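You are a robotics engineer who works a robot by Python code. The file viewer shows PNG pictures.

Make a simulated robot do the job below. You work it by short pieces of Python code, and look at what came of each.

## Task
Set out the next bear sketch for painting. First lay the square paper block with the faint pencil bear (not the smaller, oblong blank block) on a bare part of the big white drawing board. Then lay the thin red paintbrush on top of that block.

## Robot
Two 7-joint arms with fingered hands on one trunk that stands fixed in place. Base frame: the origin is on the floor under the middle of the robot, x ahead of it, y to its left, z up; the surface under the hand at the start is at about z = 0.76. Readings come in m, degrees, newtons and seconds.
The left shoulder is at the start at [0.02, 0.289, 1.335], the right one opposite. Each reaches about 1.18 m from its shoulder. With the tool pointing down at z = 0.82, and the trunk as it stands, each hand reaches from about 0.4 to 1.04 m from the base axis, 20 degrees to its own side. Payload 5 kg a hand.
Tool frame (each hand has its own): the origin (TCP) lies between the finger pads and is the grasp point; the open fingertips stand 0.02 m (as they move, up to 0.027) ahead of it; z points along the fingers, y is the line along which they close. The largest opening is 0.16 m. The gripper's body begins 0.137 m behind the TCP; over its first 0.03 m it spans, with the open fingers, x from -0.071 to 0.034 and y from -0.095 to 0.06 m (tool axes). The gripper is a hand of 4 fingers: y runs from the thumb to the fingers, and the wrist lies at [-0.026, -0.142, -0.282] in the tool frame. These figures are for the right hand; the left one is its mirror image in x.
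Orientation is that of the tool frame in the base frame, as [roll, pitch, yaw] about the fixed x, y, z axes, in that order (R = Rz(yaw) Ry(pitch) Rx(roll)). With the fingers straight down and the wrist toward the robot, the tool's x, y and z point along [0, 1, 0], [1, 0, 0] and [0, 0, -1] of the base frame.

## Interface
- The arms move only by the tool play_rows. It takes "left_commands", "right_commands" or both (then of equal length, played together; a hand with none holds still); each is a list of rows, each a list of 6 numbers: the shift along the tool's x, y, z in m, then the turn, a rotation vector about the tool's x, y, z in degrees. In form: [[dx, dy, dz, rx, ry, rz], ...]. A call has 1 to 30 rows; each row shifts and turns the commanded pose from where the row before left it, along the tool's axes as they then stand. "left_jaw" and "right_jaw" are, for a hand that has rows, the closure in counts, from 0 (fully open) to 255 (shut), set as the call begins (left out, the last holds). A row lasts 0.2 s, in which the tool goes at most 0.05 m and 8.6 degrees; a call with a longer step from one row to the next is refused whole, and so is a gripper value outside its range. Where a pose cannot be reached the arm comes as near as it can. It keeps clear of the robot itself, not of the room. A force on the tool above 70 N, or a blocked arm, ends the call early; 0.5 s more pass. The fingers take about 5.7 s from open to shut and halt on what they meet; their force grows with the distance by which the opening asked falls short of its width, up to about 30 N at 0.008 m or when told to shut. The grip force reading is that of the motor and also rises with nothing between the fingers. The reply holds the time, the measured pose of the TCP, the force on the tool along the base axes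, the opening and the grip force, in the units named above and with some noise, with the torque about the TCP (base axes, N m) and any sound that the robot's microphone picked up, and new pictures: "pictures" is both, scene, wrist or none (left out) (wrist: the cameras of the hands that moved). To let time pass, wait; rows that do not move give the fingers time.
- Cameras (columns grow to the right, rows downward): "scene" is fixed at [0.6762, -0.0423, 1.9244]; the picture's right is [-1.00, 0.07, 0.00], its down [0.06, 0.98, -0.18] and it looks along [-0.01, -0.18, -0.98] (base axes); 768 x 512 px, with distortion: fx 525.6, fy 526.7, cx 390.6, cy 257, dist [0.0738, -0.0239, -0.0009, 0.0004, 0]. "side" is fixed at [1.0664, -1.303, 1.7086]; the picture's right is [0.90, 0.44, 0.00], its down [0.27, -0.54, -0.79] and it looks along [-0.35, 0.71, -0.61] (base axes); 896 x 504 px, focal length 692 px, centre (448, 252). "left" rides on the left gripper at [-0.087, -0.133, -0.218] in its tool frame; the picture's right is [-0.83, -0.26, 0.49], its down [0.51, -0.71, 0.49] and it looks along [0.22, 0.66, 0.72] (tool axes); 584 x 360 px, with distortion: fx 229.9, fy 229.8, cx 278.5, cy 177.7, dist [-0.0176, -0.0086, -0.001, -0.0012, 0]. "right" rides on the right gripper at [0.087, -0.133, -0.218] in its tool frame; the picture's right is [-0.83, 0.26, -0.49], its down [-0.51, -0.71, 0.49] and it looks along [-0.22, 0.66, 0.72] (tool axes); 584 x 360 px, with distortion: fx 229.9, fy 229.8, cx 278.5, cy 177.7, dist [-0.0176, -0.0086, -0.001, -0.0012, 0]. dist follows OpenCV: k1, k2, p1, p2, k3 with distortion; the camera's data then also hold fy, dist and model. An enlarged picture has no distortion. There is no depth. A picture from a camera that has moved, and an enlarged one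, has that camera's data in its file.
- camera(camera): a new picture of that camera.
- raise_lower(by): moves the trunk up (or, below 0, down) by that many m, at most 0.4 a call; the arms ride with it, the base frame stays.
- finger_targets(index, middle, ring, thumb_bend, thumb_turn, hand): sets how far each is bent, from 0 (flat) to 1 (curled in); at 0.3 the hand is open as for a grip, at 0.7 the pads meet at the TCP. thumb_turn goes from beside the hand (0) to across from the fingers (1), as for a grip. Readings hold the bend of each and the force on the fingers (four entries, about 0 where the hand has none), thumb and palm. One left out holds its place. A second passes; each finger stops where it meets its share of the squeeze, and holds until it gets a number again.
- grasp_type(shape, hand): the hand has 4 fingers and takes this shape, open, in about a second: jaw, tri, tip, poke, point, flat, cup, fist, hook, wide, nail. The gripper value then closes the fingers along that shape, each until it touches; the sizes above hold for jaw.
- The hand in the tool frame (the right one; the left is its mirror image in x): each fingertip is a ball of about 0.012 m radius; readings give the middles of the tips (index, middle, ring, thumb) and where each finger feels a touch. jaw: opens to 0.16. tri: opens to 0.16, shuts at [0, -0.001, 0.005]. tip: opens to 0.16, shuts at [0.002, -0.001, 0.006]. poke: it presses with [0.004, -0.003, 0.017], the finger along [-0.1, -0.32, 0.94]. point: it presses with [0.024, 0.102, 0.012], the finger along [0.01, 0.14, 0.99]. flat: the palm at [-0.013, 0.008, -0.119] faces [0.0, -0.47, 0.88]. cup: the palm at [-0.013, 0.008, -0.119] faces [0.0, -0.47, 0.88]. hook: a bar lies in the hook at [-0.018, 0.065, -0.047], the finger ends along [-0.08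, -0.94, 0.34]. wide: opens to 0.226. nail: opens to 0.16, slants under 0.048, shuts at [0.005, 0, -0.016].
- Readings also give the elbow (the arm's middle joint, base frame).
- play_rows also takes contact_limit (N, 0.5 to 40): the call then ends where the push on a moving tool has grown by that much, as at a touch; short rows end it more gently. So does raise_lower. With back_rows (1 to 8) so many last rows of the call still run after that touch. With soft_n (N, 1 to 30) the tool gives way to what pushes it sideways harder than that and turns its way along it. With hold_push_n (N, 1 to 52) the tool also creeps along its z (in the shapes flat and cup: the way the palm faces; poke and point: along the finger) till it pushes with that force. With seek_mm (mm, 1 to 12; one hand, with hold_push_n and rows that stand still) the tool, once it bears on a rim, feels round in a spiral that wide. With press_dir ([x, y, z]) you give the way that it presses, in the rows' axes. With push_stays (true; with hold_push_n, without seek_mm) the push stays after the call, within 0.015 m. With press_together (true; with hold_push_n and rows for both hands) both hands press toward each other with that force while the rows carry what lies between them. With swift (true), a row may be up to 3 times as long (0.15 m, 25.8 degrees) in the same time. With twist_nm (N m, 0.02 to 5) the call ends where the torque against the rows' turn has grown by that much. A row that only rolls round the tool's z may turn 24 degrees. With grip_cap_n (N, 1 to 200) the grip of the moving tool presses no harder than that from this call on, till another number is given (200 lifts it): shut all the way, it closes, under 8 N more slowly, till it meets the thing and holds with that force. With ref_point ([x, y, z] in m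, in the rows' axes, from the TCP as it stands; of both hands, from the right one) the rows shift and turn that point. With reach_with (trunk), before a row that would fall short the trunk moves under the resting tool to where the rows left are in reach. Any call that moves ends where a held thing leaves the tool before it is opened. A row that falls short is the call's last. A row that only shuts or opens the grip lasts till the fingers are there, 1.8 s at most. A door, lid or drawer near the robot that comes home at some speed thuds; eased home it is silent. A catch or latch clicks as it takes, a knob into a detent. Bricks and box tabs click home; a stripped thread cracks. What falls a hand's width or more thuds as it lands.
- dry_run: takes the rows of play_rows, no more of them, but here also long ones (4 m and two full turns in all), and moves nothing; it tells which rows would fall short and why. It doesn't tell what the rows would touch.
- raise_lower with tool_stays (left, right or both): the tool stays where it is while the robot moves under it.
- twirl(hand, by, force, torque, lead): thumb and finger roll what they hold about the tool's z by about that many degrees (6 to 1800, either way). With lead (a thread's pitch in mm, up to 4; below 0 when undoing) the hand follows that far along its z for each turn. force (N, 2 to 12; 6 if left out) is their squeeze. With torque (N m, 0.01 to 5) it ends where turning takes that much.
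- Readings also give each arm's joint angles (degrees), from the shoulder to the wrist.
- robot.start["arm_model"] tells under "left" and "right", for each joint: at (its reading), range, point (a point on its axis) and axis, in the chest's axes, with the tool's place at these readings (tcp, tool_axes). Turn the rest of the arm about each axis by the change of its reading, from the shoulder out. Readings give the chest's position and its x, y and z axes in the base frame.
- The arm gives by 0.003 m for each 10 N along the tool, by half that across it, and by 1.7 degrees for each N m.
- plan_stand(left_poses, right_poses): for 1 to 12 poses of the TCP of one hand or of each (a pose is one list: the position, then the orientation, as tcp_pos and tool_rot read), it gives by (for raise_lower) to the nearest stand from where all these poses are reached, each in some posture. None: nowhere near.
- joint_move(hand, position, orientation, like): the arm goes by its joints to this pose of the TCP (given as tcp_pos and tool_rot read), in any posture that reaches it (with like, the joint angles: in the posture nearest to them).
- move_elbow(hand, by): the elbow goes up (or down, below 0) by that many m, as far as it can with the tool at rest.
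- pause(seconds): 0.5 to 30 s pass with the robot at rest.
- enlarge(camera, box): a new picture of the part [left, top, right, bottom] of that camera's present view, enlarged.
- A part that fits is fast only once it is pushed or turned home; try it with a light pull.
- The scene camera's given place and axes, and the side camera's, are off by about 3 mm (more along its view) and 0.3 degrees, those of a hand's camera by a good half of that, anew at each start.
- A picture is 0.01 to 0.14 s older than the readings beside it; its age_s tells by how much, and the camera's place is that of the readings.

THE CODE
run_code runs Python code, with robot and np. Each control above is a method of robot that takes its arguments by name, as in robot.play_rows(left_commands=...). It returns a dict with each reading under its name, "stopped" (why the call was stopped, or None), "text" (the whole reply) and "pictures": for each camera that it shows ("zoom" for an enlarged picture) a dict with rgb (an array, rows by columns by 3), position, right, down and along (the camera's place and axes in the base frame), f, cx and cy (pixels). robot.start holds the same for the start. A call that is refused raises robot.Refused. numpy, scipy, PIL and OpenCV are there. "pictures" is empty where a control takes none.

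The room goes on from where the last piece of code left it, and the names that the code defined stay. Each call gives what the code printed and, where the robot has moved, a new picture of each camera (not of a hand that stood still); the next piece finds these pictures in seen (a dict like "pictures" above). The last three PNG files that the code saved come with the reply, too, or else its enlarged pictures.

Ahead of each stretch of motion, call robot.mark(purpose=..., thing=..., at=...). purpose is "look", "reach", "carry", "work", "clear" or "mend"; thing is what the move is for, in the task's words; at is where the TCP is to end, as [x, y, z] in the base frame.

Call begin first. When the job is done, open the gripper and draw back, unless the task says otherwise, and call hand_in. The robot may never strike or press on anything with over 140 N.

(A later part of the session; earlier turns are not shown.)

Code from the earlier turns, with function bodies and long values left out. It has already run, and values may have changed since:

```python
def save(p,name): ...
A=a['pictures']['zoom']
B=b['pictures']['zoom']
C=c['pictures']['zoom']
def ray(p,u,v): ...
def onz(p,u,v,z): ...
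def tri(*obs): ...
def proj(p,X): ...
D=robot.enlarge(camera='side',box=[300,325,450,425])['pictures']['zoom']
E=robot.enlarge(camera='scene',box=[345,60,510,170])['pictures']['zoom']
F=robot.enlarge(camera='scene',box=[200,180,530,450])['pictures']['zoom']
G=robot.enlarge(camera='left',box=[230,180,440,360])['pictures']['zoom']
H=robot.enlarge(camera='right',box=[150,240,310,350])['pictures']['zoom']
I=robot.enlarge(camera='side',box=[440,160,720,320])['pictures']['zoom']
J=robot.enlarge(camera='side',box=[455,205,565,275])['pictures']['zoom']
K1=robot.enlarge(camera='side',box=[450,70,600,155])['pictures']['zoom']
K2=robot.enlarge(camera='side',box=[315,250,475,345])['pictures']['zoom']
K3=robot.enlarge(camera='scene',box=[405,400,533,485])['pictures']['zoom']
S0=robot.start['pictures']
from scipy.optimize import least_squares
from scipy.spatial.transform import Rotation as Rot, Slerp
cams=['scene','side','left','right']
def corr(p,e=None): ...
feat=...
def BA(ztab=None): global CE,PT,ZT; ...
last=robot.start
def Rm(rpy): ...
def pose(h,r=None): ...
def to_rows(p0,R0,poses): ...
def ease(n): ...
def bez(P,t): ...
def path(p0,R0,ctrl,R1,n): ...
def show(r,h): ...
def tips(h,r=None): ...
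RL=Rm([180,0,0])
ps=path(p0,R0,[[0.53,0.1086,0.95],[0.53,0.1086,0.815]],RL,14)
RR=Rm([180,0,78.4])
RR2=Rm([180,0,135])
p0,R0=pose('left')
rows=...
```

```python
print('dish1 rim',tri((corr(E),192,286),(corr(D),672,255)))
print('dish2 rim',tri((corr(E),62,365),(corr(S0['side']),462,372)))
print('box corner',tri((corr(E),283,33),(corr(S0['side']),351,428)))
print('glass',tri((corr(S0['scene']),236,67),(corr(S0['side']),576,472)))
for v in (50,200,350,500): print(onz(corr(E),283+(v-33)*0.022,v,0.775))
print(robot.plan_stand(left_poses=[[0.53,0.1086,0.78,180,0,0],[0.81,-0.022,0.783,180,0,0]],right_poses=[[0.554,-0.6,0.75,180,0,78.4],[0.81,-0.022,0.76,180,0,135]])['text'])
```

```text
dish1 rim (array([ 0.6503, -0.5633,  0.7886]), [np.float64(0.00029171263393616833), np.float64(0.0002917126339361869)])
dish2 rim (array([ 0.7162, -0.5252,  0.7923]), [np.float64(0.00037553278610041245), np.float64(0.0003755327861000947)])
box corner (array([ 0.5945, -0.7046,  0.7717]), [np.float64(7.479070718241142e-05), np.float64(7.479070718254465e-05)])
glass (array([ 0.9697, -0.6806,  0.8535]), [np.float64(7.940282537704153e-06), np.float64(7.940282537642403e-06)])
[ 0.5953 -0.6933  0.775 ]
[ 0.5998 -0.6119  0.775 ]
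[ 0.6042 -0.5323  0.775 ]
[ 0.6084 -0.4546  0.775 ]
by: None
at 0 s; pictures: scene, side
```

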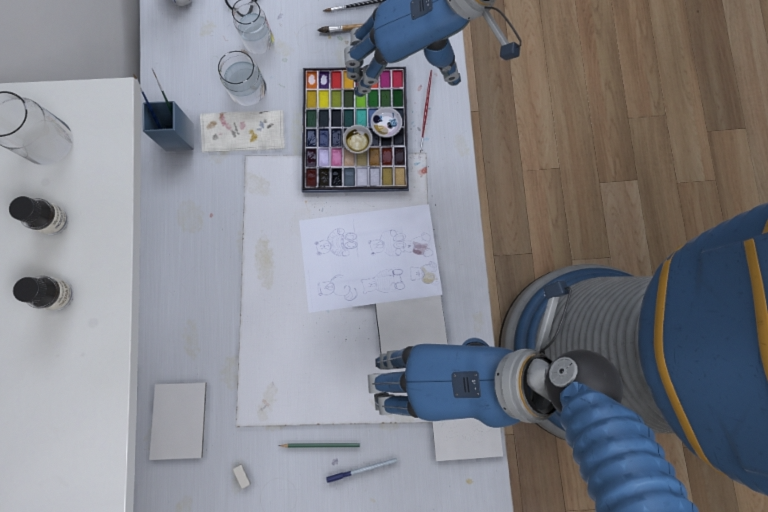

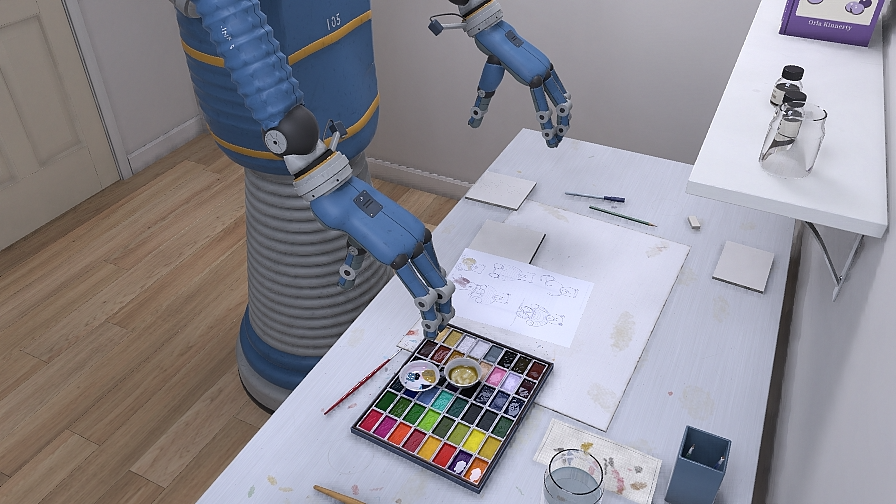

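```python
for P in [[0.53,0.1086,0.78,180,0,0],[0.81,-0.022,0.783,180,0,0],[0.80,-0.02,0.783,180,0,0],[0.80,-0.02,0.783,180,0,5],[0.81,-0.02,0.783,180,0,10],[0.81,-0.02,0.783,180,0,15],[0.82,-0.02,0.783,180,0,20],[0.82,-0.02,0.783,180,0,90]]:
    print(P,robot.plan_stand(left_poses=[P])['text'])
for P in [[0.554,-0.6,0.75,180,0,78.4],[0.81,-0.022,0.76,180,0,135],[0.81,-0.022,0.76,180,0,90]]:
    print(P,robot.plan_stand(right_poses=[P])['text'])
```

```text
[0.53, 0.1086, 0.78, 180, 0, 0] by: 0.0
[0.81, -0.022, 0.783, 180, 0, 0] by: None
[0.8, -0.02, 0.783, 180, 0, 0] by: None
[0.8, -0.02, 0.783, 180, 0, 5] by: -0.2
[0.81, -0.02, 0.783, 180, 0, 10] by: -0.2
[0.81, -0.02, 0.783, 180, 0, 15] by: -0.2
[0.82, -0.02, 0.783, 180, 0, 20] by: -0.2
[0.82, -0.02, 0.783, 180, 0, 90] by: -0.2
[0.554, -0.6, 0.75, 180, 0, 78.4] by: 0.0
[0.81, -0.022, 0.76, 180, 0, 135] by: -0.2
[0.81, -0.022, 0.76, 180, 0, 90] by: -0.2
at 0 s; pictures: scene, side
```

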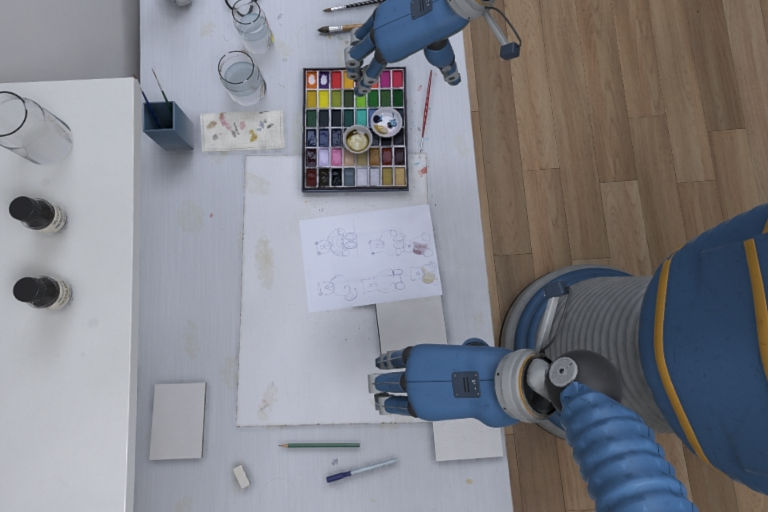

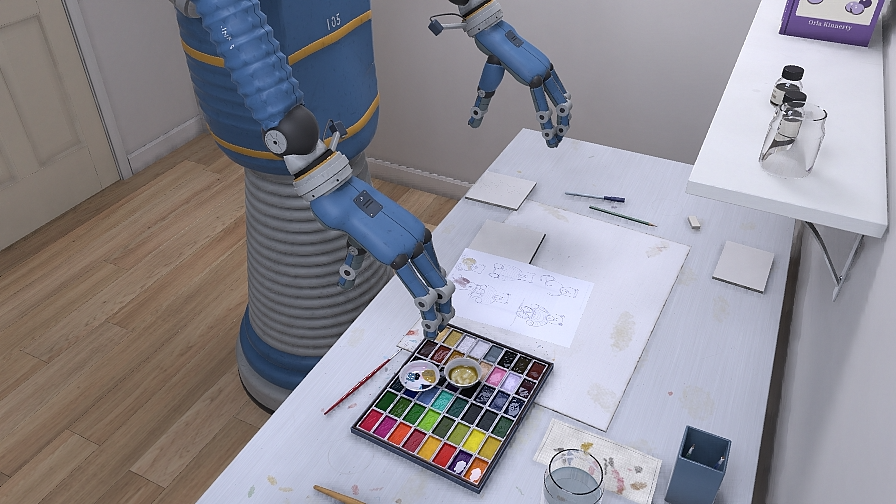

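```python
robot.mark(purpose='reach',thing='square paper block with the faint pencil bear',at=[0.53,0.1086,0.78])
last=robot.raise_lower(by=-0.10); print(last['stopped'],last['left_tcp_pos'],last['right_tcp_pos'])
last=robot.grasp_type(shape='tri',hand='left')
p0,R0=pose('left')
ps=path(p0,R0,[[0.53,0.1086,0.90],[0.53,0.1086,0.815]],RL,14)
rows=to_rows(p0,R0,ps)
d=robot.dry_run(left_commands=rows)['text']; print(d)
if d.startswith('every'):
    last=robot.play_rows(left_commands=rows,left_jaw=8)
    show(last,'left'); print(tips('left')); print(last['right_tcp_pos'],last['chest position'])
```

```text
None [0.5987, -0.018, 0.9145] [0.608, -0.5657, 0.864]
every row is in reach
left fingertips at the last pose, as now bent (base frame): [[0.515, 0.017, 0.811], [0.545, 0.017, 0.81], [0.575, 0.121, 0.896], [0.53, 0.202, 0.812]]
t 6.9 stopped None
  left_tcp_pos [0.5292, 0.1096, 0.8161]
  left_tool_rot [-179.9, -0.1, 0.1]
  left_force [-0.6, -0.6, -0.2]
  left_wrist_torque [0.0, -0.03, -0.01]
  left_gripper_width 0.1565
  left_grasp_force 0.0
  left_shape tri
  left_bend [0.31, 0.31, 0.95, 0.31, 0.97]
  left_finger forces [0.0, 0.0, 0.0, 0.0, 0.0, 0.1]
  left_fingertips [[-0.0153, 0.0873, 0.0071], [0.0148, 0.09, 0.0068], [0.0449, -0.0112, -0.0871], [-0.0003, -0.0916, 0.0035]]
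  left_joint angles [123.3, 20.7, 22.2, 111.0, 22.8, -18.9, -115.7]
  left_elbow [0.3888, 0.4357, 1.442]
[[0.5141 0.0223 0.8088]
 [0.5442 0.0196 0.8092]
 [0.5739 0.1207 0.9033]
 [0.5287 0.2012 0.8128]]
[0.6075, -0.5662, 0.8612] [0.0091, -0.0027, 1.234]
at 7 s; pictures: scene, right, left, side
```

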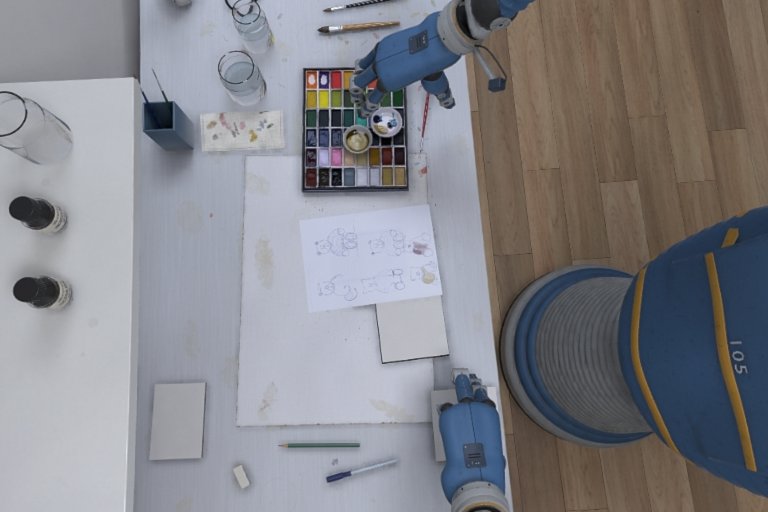

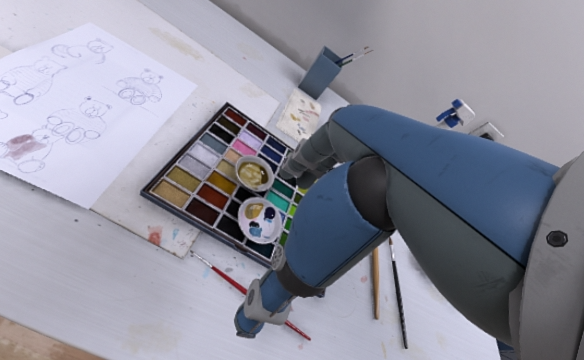

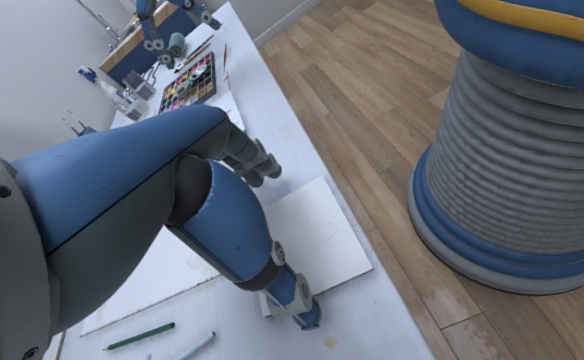

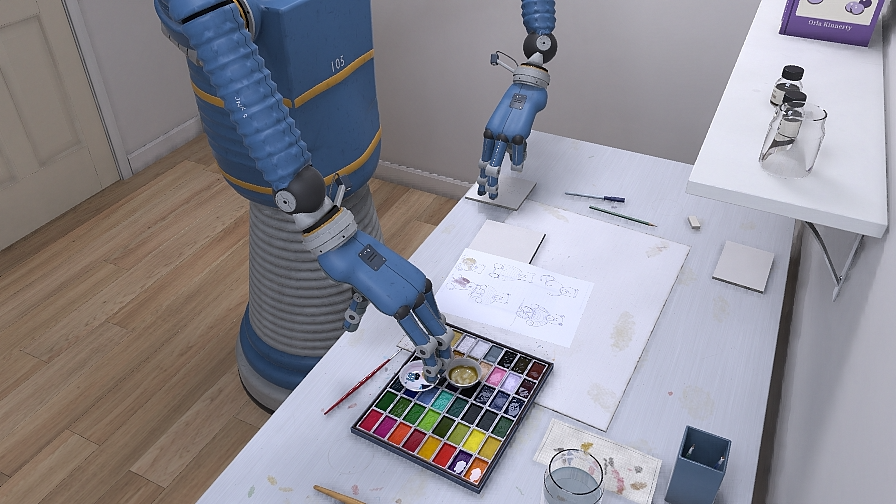

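```python
L1=robot.enlarge(camera='left',box=[290,155,390,217])['pictures']['zoom']; L1['cam']='left'; save(L1,'a.png')
L2=robot.enlarge(camera='left',box=[240,255,400,355])['pictures']['zoom']; L2['cam']='left'; save(L2,'b.png')
H2=robot.enlarge(camera='right',box=[165,240,335,350])['pictures']['zoom']; H2['cam']='right'; save(H2,'c.png')
print(proj(corr(L1),[0.4599,0.0385,0.7669]),[proj(corr(L2),PT[n]) for n in('blk_nl','blk_fl','ystain')])
print([proj(corr(H2),PT[n]) for n in('end','ferrule','tip','bc1','rstain','gstain')])
```

```text
[181.6267 112.7075] [array([466.3632,  42.8543]), array([ 88.9075, 212.0317]), array([321.0515, 299.3938])]
[array([486.6337, 321.1981]), array([175.1728,  85.7355]), array([105.7234,  34.513 ]), array([83.4394, 61.5722]), array([456.3054, 344.4217]), array([228.9732,  95.6118])]
at 7 s; pictures: a.png, b.png, c.png
```

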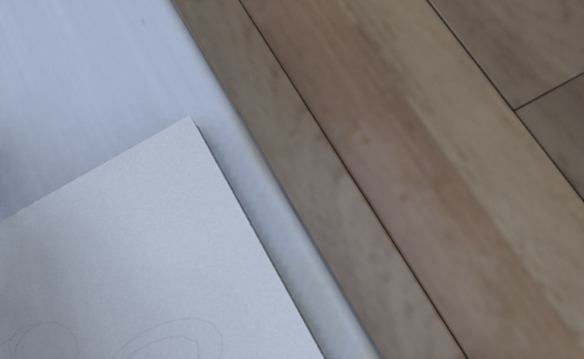

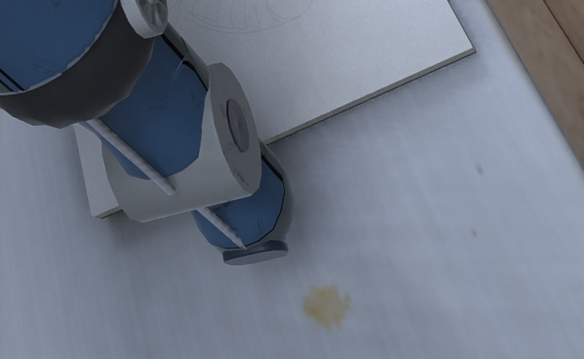

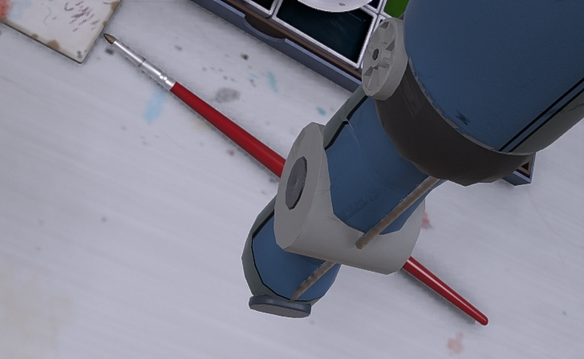

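```python
feat['blk_nr']=(None,[(A,165,262),(L1,190,116)])
feat['blk_nl'][1].append((L2,473,47)); feat['blk_fl'][1].append((L2,92,217)); feat['ystain'][1].append((L2,326,305))
feat['end'][1].append((H2,485,322));feat['ferrule'][1].append((H2,173,87));feat['tip'][1].append((H2,104,35));feat['bc1'][1].append((H2,81,62));feat['rstain'][1].append((H2,455,345));feat['gstain'][1].append((H2,227,96))
BA()
print(np.mean([PT[n] for n in PT if n.startswith('blk')],0))
```

```text
cost 16.064491031817603 zt 0.758937925766259 0.0012813853449488454
scene [-0.0003 -0.0005  0.002 ] [0.1473 0.0352 0.3046]
side [ 0.0007 -0.0001 -0.0044] [0.1606 0.154  0.0104]
left [ 0.0003  0.0011 -0.0014] [-0.1128  0.0206 -0.0148]
right [ 0.     -0.0009  0.0007] [ 0.0074 -0.0909  0.0833]
ystain [0.5331 0.2252 0.7589] [0.0006 0.0005 0.0013]
rstain [ 0.5231 -0.6859  0.7589] [0.001  0.0013 0.0013]
pstain [ 0.5649 -0.6552  0.759 ] [0.0011 0.0012 0.0013]
gstain [ 0.5746 -0.5539  0.7589] [0.0009 0.001  0.0013]
bc1 [ 0.5619 -0.493   0.7617] [0.0009 0.001  0.0013]
bc2 [1.0111 0.0834 0.762 ] [0.0009 0.0008 0.0013]
blk_nl [0.4591 0.1801 0.7657] [0.0006 0.0005 0.0015]
blk_fl [0.599  0.1801 0.7687] [0.0006 0.0005 0.0013]
blk_fr [0.5992 0.0399 0.7693] [0.0007 0.0015 0.0018]
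pad1 [ 0.6949 -0.0239  0.7677] [0.0007 0.0014 0.0017]
pad2 [ 0.5517 -0.0329  0.7691] [0.0006 0.0013 0.0017]
sheet1 [ 0.5541 -0.1605  0.7699] [0.0006 0.0008 0.0015]
sheet2 [ 0.8498 -0.1448  0.7639] [0.0009 0.0011 0.0017]
end [ 0.5343 -0.6953  0.7646] [0.001  0.0013 0.0013]
ferrule [ 0.5681 -0.5305  0.7618] [0.0009 0.001  0.0014]
tip [ 0.5753 -0.4957  0.76  ] [0.0009 0.001  0.0014]
blk_nr [0.4593 0.0402 0.7656] [0.0006 0.0007 0.0013]
[0.5292 0.11   0.7673]
at 7 s; pictures: none, as the robot has not moved
```

```python
p0,R0=pose('left')
RG=Rm([179,0,0])
zs=[0.811,0.806,0.801,0.796,0.791,0.787,0.784,0.782,0.7805,0.779,0.778,0.777,0.776,0.775,0.774,0.773,0.772]
ps=[(np.array([0.531,0.1085,z]),RG) for z in zs]
last=robot.play_rows(left_commands=to_rows(p0,R0,ps),left_jaw=14,contact_limit=2.5)
show(last,'left'); print(tips('left'))
```

```text
t 10.1 stopped stopped in row 13 (left hand): the force on the tool changed by as much as was asked; the commanded pose now lies on the row's line, as far along as the tool got
  left_tcp_pos [0.532, 0.1073, 0.7778]
  left_tool_rot [178.9, 0.1, 0.2]
  left_force [0.2, -0.4, 1.4]
  left_wrist_torque [-0.01, 0.01, 0.01]
  left_gripper_width 0.1482
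  left_grasp_force 0.1
  left_shape tri
  left_bend [0.32, 0.32, 0.95, 0.34, 0.98]
  left_finger forces [0.0, 0.7, 0.1, 0.0, 0.6, 0.0]
  left_fingertips [[-0.015, 0.088, 0.0065], [0.0143, 0.0883, 0.006], [0.0449, -0.0112, -0.0871], [0.0005, -0.089, 0.0038]]
  left_touch [None, [0.0223, 0.0908, 0.0199], None, [-0.0002, -0.0905, 0.017]]
  left_joint angles [117.5, 22.6, 24.2, 108.4, 21.5, -17.6, -117.8]
  left_elbow [0.4046, 0.4477, 1.4007]
[[0.5173 0.0191 0.773 ]
 [0.5466 0.019  0.7735]
 [0.577  0.1203 0.8646]
 [0.5322 0.1962 0.7723]]
at 10 s; pictures: scene, left, side
```

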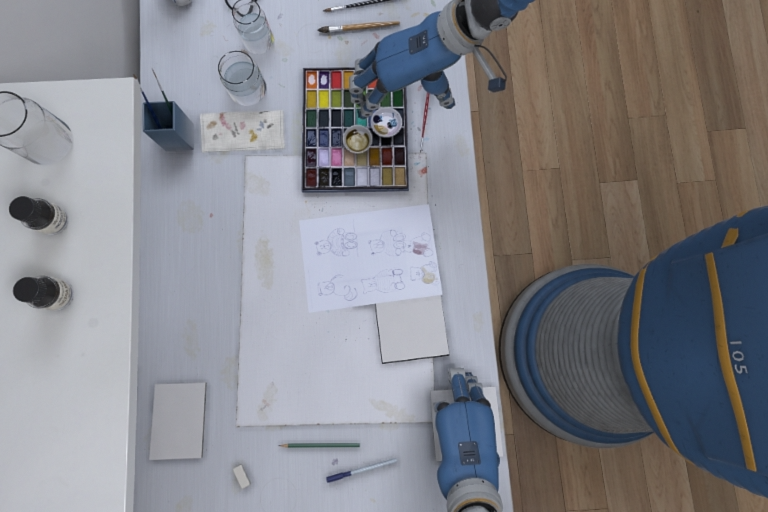

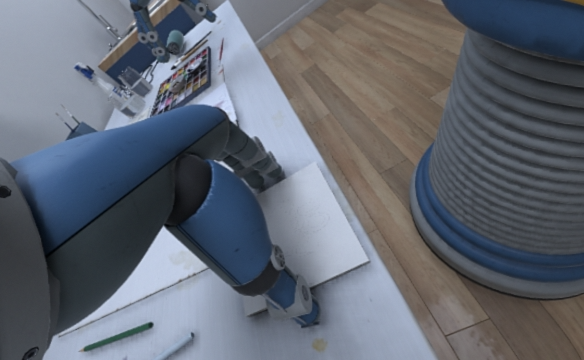

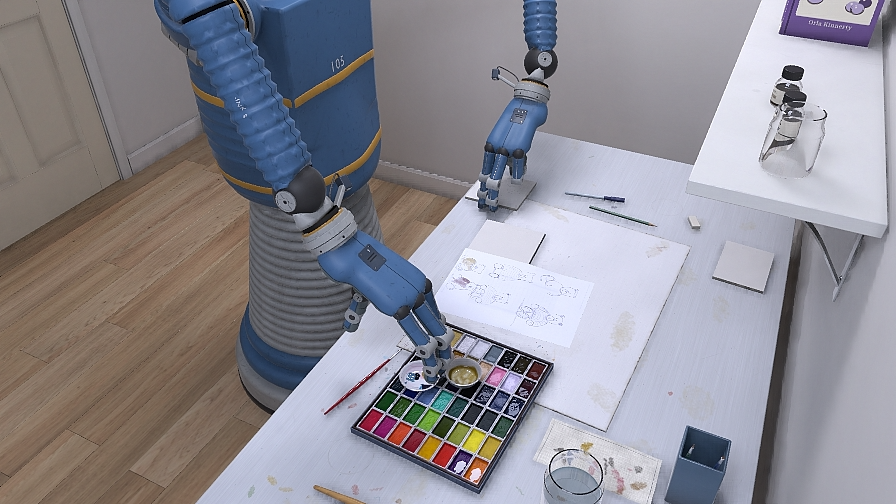

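```python
last=robot.play_rows(left_commands=[[0]*6]*7,left_jaw=255,grip_cap_n=10,hold_push_n=2.5)
show(last,'left'); print(tips('left'))
Z=robot.enlarge(camera='side',box=[440,155,580,235])['pictures']['zoom']; save(Z,'a.png')
Z=robot.enlarge(camera='left',box=[200,140,420,345])['pictures']['zoom']; save(Z,'b.png')
```

```text
t 12.8 stopped None
  left_tcp_pos [0.5321, 0.1075, 0.7782]
  left_tool_rot [178.8, 0.1, 0.2]
  left_force [-0.4, -1.3, 2.0]
  left_mean force [-0.32, 0.3, 2.59]
  left_wrist_torque [-0.01, 0.01, -0.02]
  left_gripper_width 0.1332
  left_grasp_force 5.7
  left_shape tri
  left_bend [0.39, 0.38, 0.98, 0.35, 0.98]
  left_finger forces [1.9, 2.5, 0.0, 0.1, 4.9, 0.1]
  left_fingertips [[-0.0146, 0.0753, 0.0056], [0.015, 0.0749, 0.0066], [0.0449, -0.0107, -0.0956], [-0.0007, -0.0853, 0.0053]]
  left_touch [[-0.0149, 0.0663, 0.012], [0.0156, 0.0671, 0.0138], None, [0.0004, -0.0762, 0.0109]]
  left_joint angles [117.5, 22.6, 24.2, 108.4, 21.4, -17.7, -117.7]
  left_elbow [0.4046, 0.4477, 1.4007]
[[0.5178 0.032  0.7742]
 [0.5474 0.0325 0.7731]
 [0.5771 0.1204 0.8735]
 [0.5311 0.1927 0.7711]]
at 13 s; pictures: scene, left, side, a.png, b.png
```

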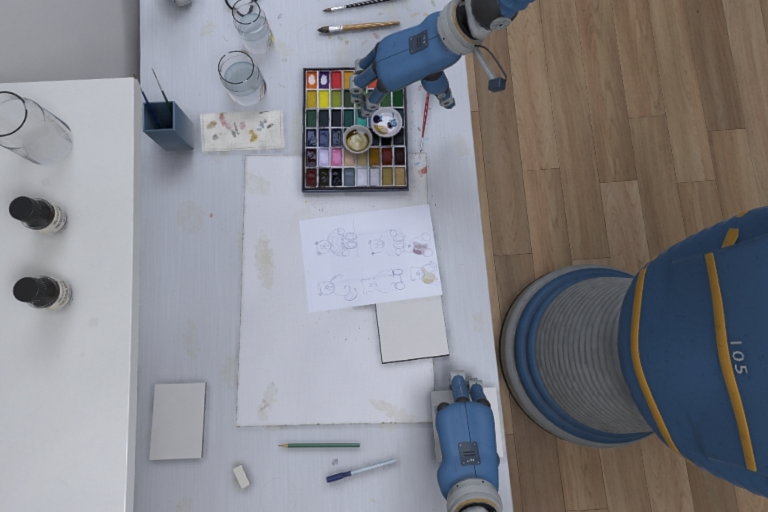

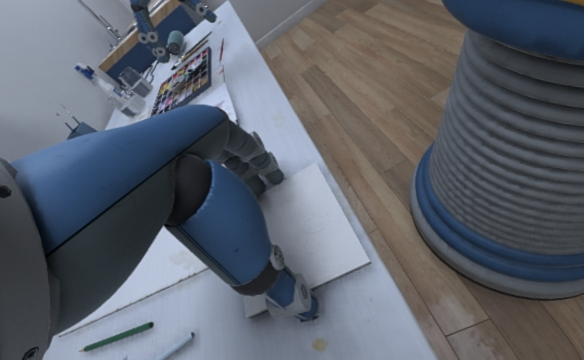

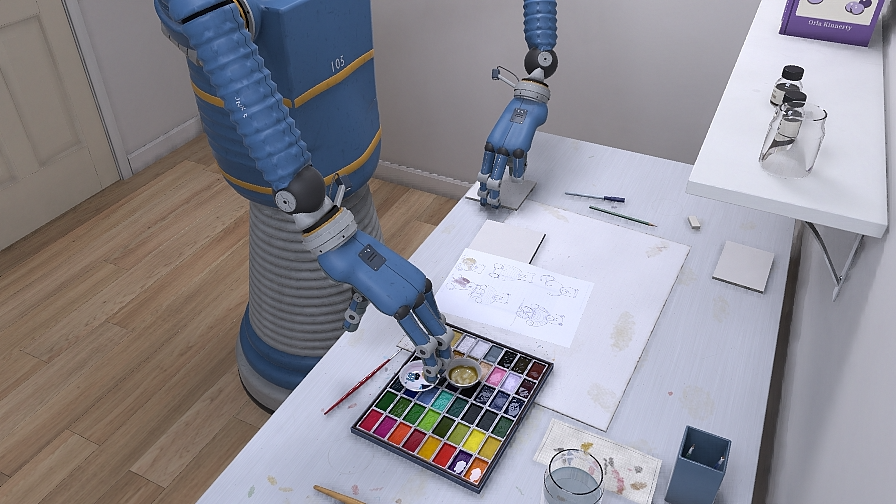

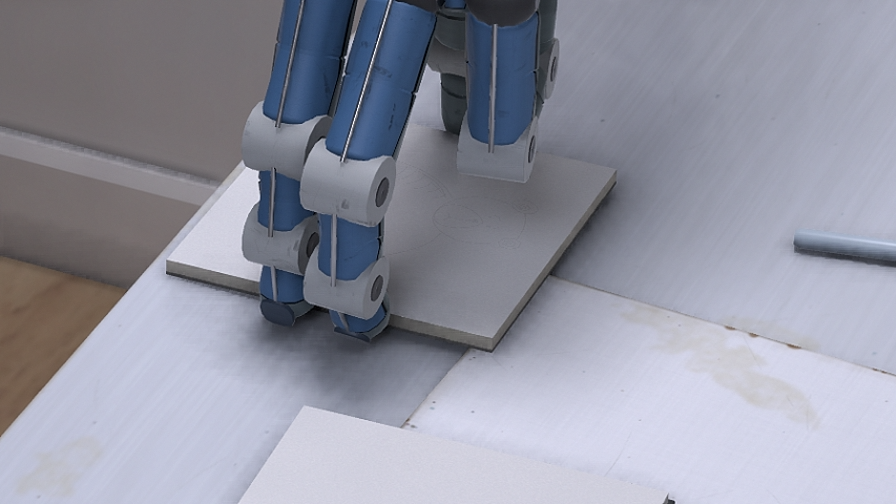

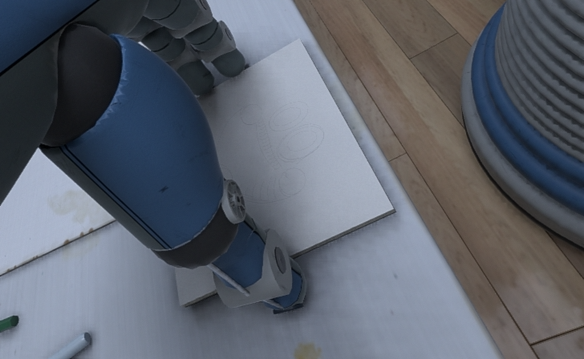

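```python
robot.mark(purpose='carry',thing='square paper block with the faint pencil bear',at=[0.808,-0.022,0.781])
p0,R0=pose('left'); RG=R0; PG=p0
ps=[(p0+[0,0,z],R0) for z in (0.001,0.003,0.006,0.010,0.015,0.019,0.021)]
last=robot.play_rows(left_commands=to_rows(p0,R0,ps))
show(last,'left'); print(tips('left'))
Z=robot.enlarge(camera='side',box=[440,155,580,235])['pictures']['zoom']; save(Z,'a.png')
Z=robot.enlarge(camera='left',box=[200,140,420,345])['pictures']['zoom']; save(Z,'b.png')
```

```text
t 14.3 stopped stopped in row 6 (left hand): the held thing left the tool; the commanded pose is now the measured one
  left_tcp_pos [0.5301, 0.1085, 0.797]
  left_tool_rot [178.9, 0.1, 0.2]
  left_force [-0.3, -0.4, -0.1]
  left_wrist_torque [0.02, -0.02, -0.02]
  left_gripper_width 0.1126
  left_grasp_force 0.1
  left_shape tri
  left_bend [0.44, 0.44, 0.95, 0.4, 0.99]
  left_finger forces [0.0, 0.0, 0.0, 0.0, 0.0, 0.0]
  left_fingertips [[-0.0152, 0.0632, 0.0054], [0.015, 0.0645, 0.0056], [0.0448, -0.0106, -0.0866], [-0.0008, -0.0743, 0.0052]]
  left_joint angles [119.8, 22.5, 23.7, 109.5, 21.2, -18.3, -116.5]
  left_elbow [0.3997, 0.4473, 1.4152]
[[0.5151 0.0452 0.7928]
 [0.5453 0.044  0.7926]
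 [0.575  0.1209 0.8833]
 [0.529  0.1827 0.7904]]
at 15 s; pictures: scene, left, side, a.png, b.png
```

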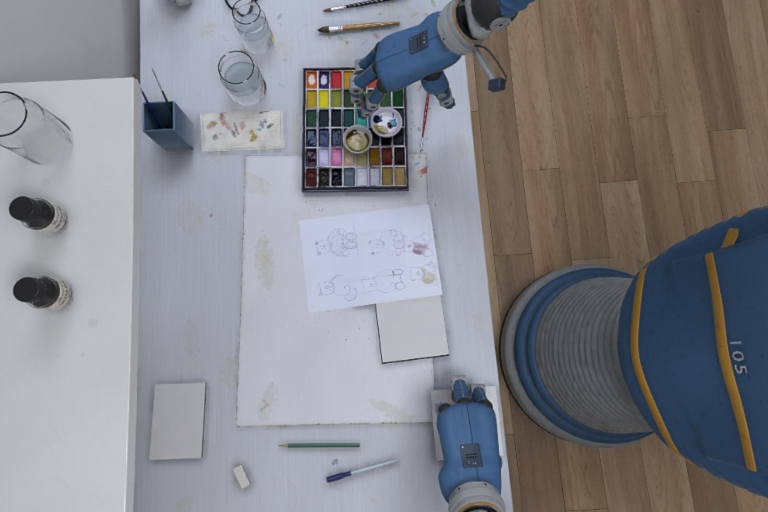

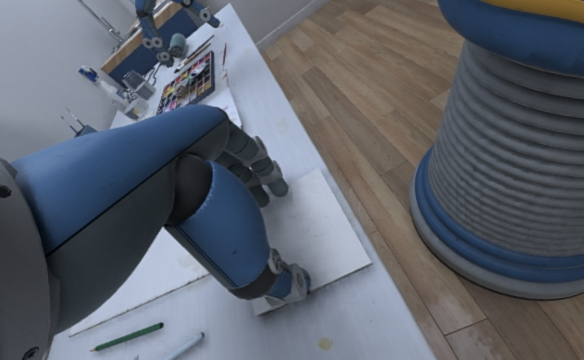

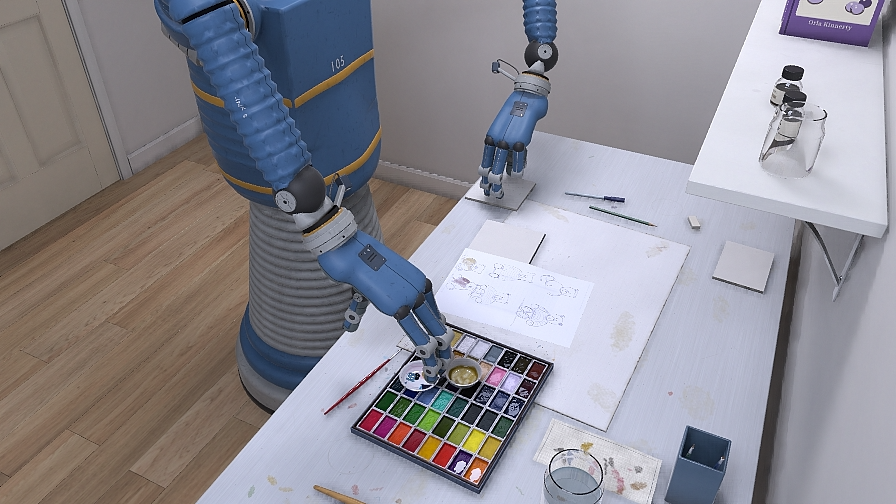

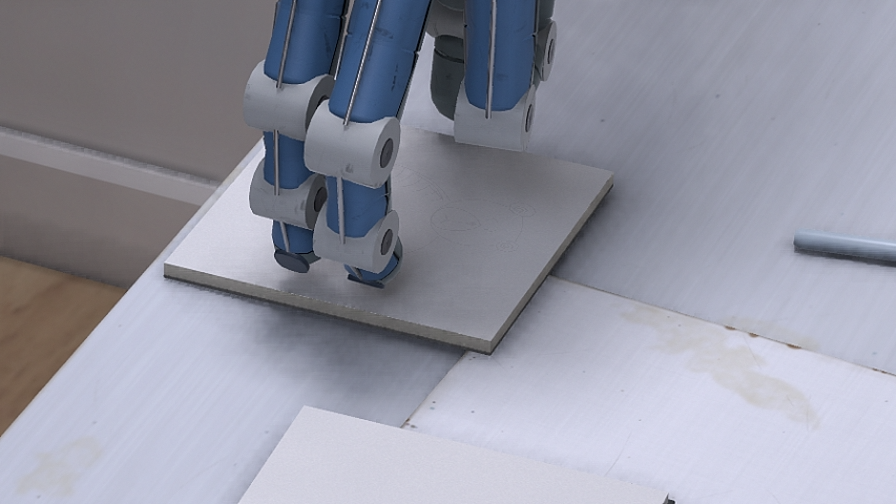

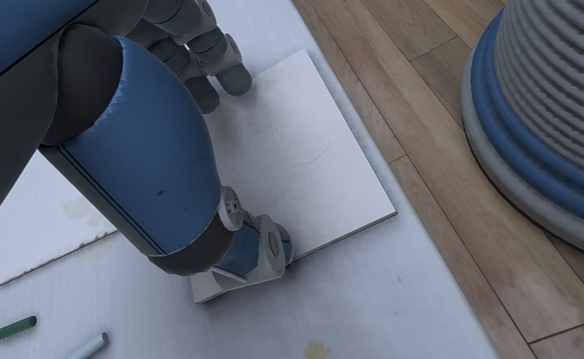

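```python
robot.mark(purpose='mend',thing='square paper block with the faint pencil bear',at=[0.53,0.135,0.776])
last=robot.finger_targets(index=0.23,middle=0.245,hand='left')
show(last,'left'); print(tips('left'))
Z=robot.enlarge(camera='side',box=[440,155,580,235])['pictures']['zoom']; Z['cam']='side'; save(Z,'a.png'); A2=Z
Z=robot.enlarge(camera='left',box=[220,125,340,200])['pictures']['zoom']; Z['cam']='left'; save(Z,'b.png')
print([onz(corr(A),*uv,z) for uv,z in [((613,173),0.7687),((491,340),0.7690),((164,263),0.7656)]])
```

```text
t 16.6 stopped None
  left_tcp_pos [0.5302, 0.1085, 0.7971]
  left_tool_rot [178.9, 0.1, 0.2]
  left_force [-0.8, 0.5, -0.2]
  left_mean force [0.16, -0.22, -0.23]
  left_wrist_torque [0.0, 0.03, 0.03]
  left_gripper_width 0.1173
  left_grasp_force 0.0
  left_shape fingers
  left_bend [0.39, 0.37, 0.95, 0.48, 1.0]
  left_finger forces [0.0, 0.0, 0.0, 0.0, 0.0, 0.0]
  left_fingertips [[-0.0112, 0.0762, 0.0046], [0.019, 0.0773, 0.0083], [0.0451, -0.011, -0.0866], [0.0002, -0.0563, 0.0048]]
  left_joint angles [119.8, 22.5, 23.6, 109.5, 21.2, -18.4, -116.4]
  left_elbow [0.3997, 0.4473, 1.4152]
[[0.5193 0.0322 0.794 ]
 [0.5495 0.0311 0.7903]
 [0.5754 0.1213 0.8834]
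 [0.5302 0.1647 0.7912]]
[array([0.5985, 0.1786, 0.7687]), array([0.5992, 0.0404, 0.769 ]), array([0.4595, 0.0393, 0.7656])]
at 17 s; pictures: scene, left, side, a.png, b.png
```

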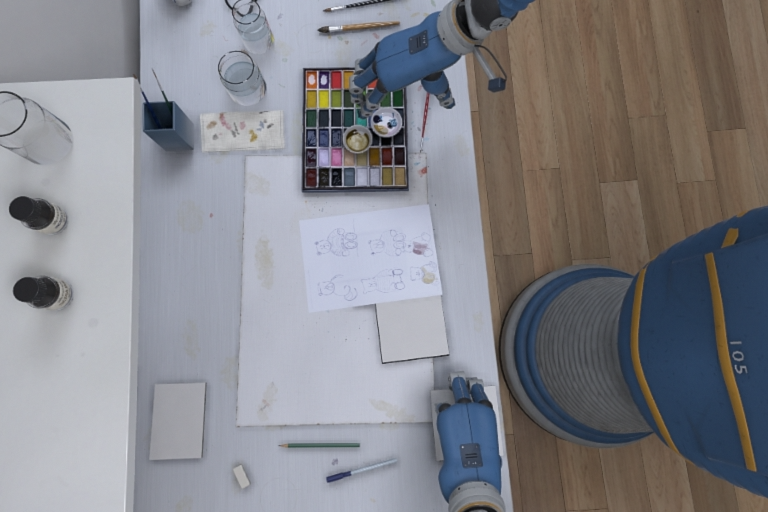

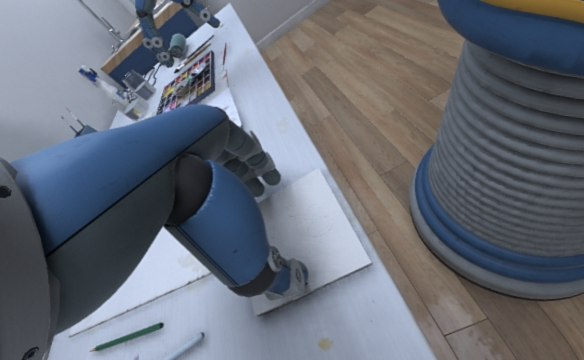

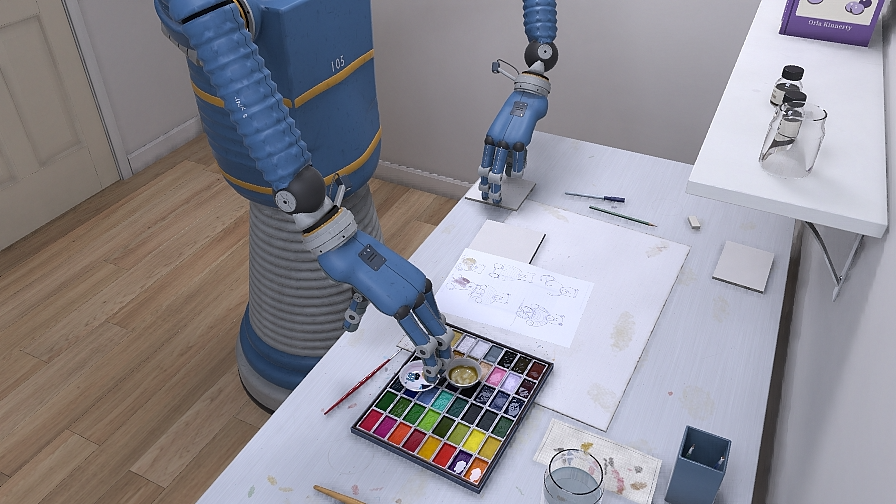

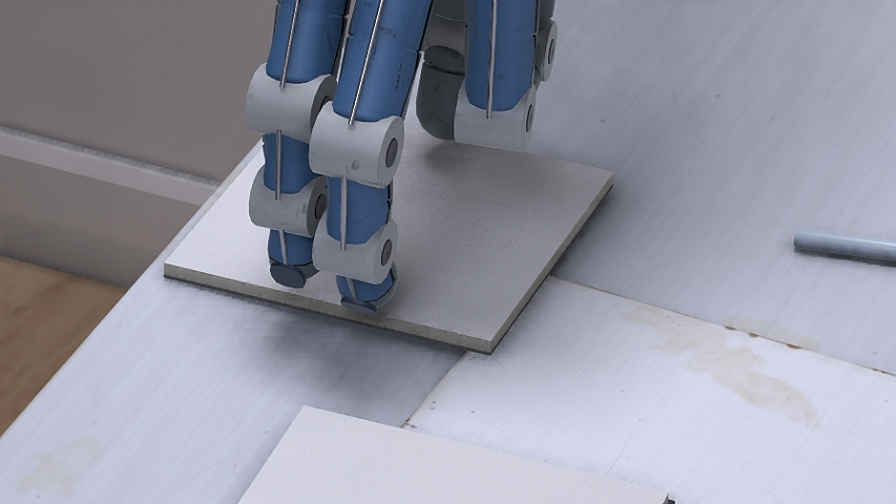

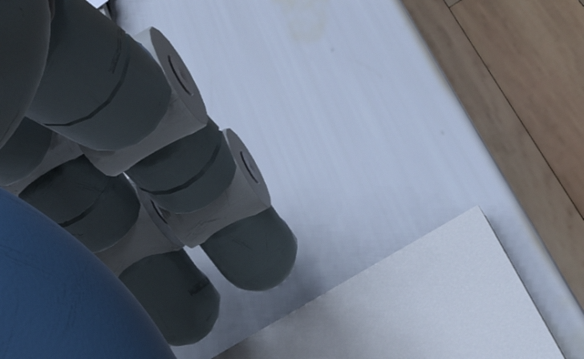

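```python
last=robot.finger_targets(index=0.23,middle=0.245,thumb_bend=0.40,hand='left')
print(last['left_bend'])
last=robot.pause(seconds=1.0)
show(last,'left'); print(tips('left'))
Z=robot.enlarge(camera='side',box=[440,155,580,235])['pictures']['zoom']; Z['cam']='side'; save(Z,'a.png'); A2=Z
Z=robot.enlarge(camera='left',box=[220,125,340,200])['pictures']['zoom']; Z['cam']='left'; save(Z,'b.png')
```

```text
[0.34, 0.25, 0.95, 0.42, 0.99]
t 19.1 stopped None
  left_tcp_pos [0.5302, 0.1086, 0.7971]
  left_tool_rot [178.9, 0.1, 0.2]
  left_force [1.0, -0.2, -0.7]
  left_mean force [0.13, -0.09, 0.07]
  left_wrist_torque [-0.03, 0.01, 0.01]
  left_gripper_width 0.1581
  left_grasp_force 0.0
  left_shape fingers
  left_bend [0.3, 0.24, 0.95, 0.43, 0.98]
  left_finger forces [0.0, 0.1, 0.0, 0.0, 0.0, 0.0]
  left_fingertips [[-0.0128, 0.096, 0.0026], [0.0193, 0.1087, 0.0037], [0.0451, -0.011, -0.0866], [0.0025, -0.0761, 0.0047]]
  left_joint angles [119.9, 22.4, 23.6, 109.5, 21.2, -18.4, -116.4]
  left_elbow [0.3997, 0.4473, 1.4152]
[[ 0.5177  0.0125  0.7964]
 [ 0.5499 -0.0001  0.7955]
 [ 0.5754  0.1214  0.8834]
 [ 0.5324  0.1846  0.7909]]
at 19 s; pictures: scene, left, side, a.png, b.png
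```

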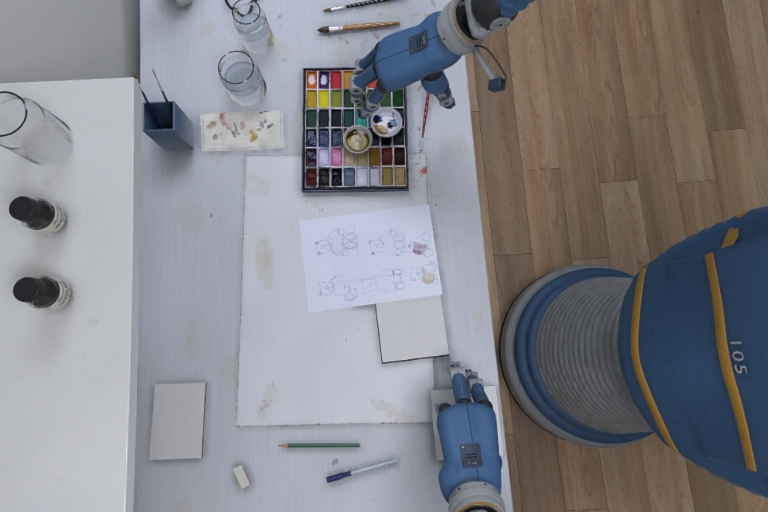

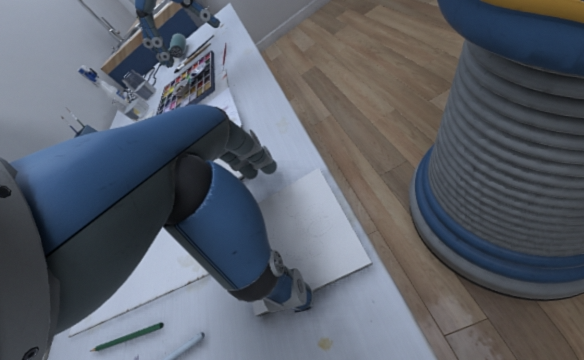

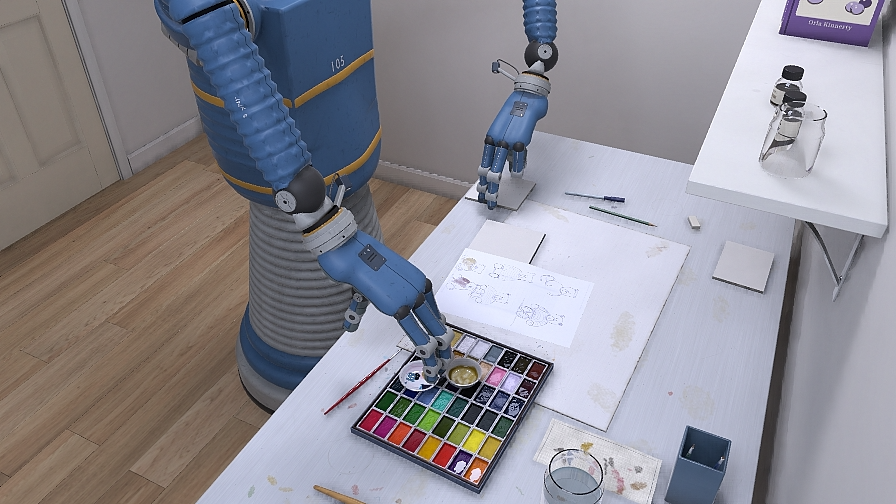

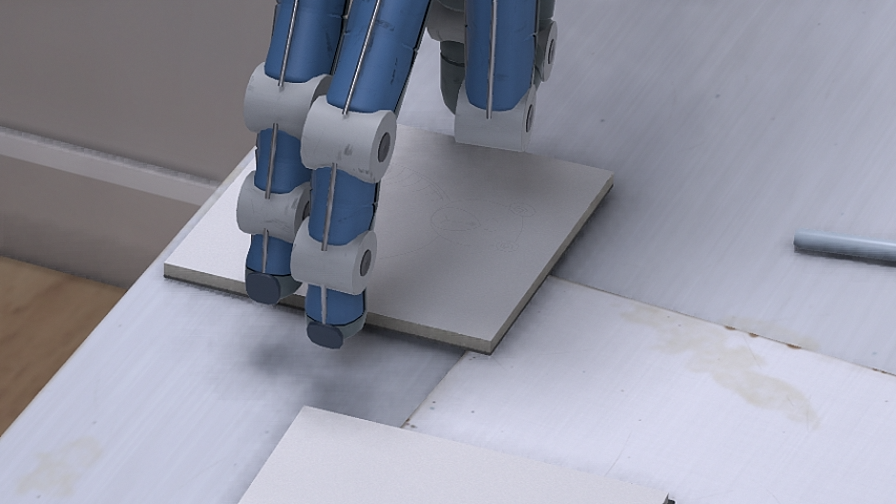

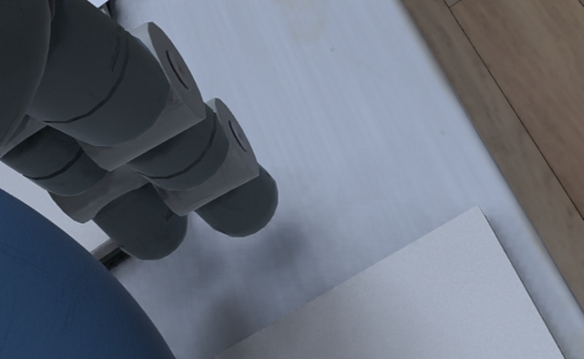

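```python
p0,R0=pose('left')
ps=path(p0,R0,[[0.529,0.129,0.791]],Rm([181.2,0,0]),7)
last=robot.play_rows(left_commands=to_rows(p0,R0,ps))
show(last,'left'); print(tips('left'))
Z=robot.enlarge(camera='side',box=[440,155,580,235])['pictures']['zoom']; Z['cam']='side'; save(Z,'a.png'); A2=Z
```

```text
t 21.0 stopped None
  left_tcp_pos [0.5286, 0.1277, 0.7904]
  left_tool_rot [-179.0, 0.2, 0.1]
  left_force [-0.1, 0.9, 0.1]
  left_wrist_torque [-0.05, 0.0, 0.02]
  left_gripper_width 0.1703
  left_grasp_force 0.1
  left_shape fingers
  left_bend [0.24, 0.24, 0.95, 0.41, 0.98]
  left_finger forces [0.0, 0.0, 0.0, 0.0, 0.0, 0.1]
  left_fingertips [[-0.0116, 0.106, -0.0008], [0.0193, 0.1087, 0.0037], [0.0451, -0.011, -0.0866], [0.0041, -0.0781, 0.0054]]
  left_joint angles [120.6, 22.1, 21.6, 109.9, 20.2, -18.2, -116.0]
  left_elbow [0.3951, 0.4445, 1.4229]
[[0.5172 0.0217 0.7894]
 [0.5481 0.0191 0.7847]
 [0.574  0.1373 0.877 ]
 [0.5325 0.2059 0.7863]]
at 21 s; pictures: scene, left, side, a.png
```

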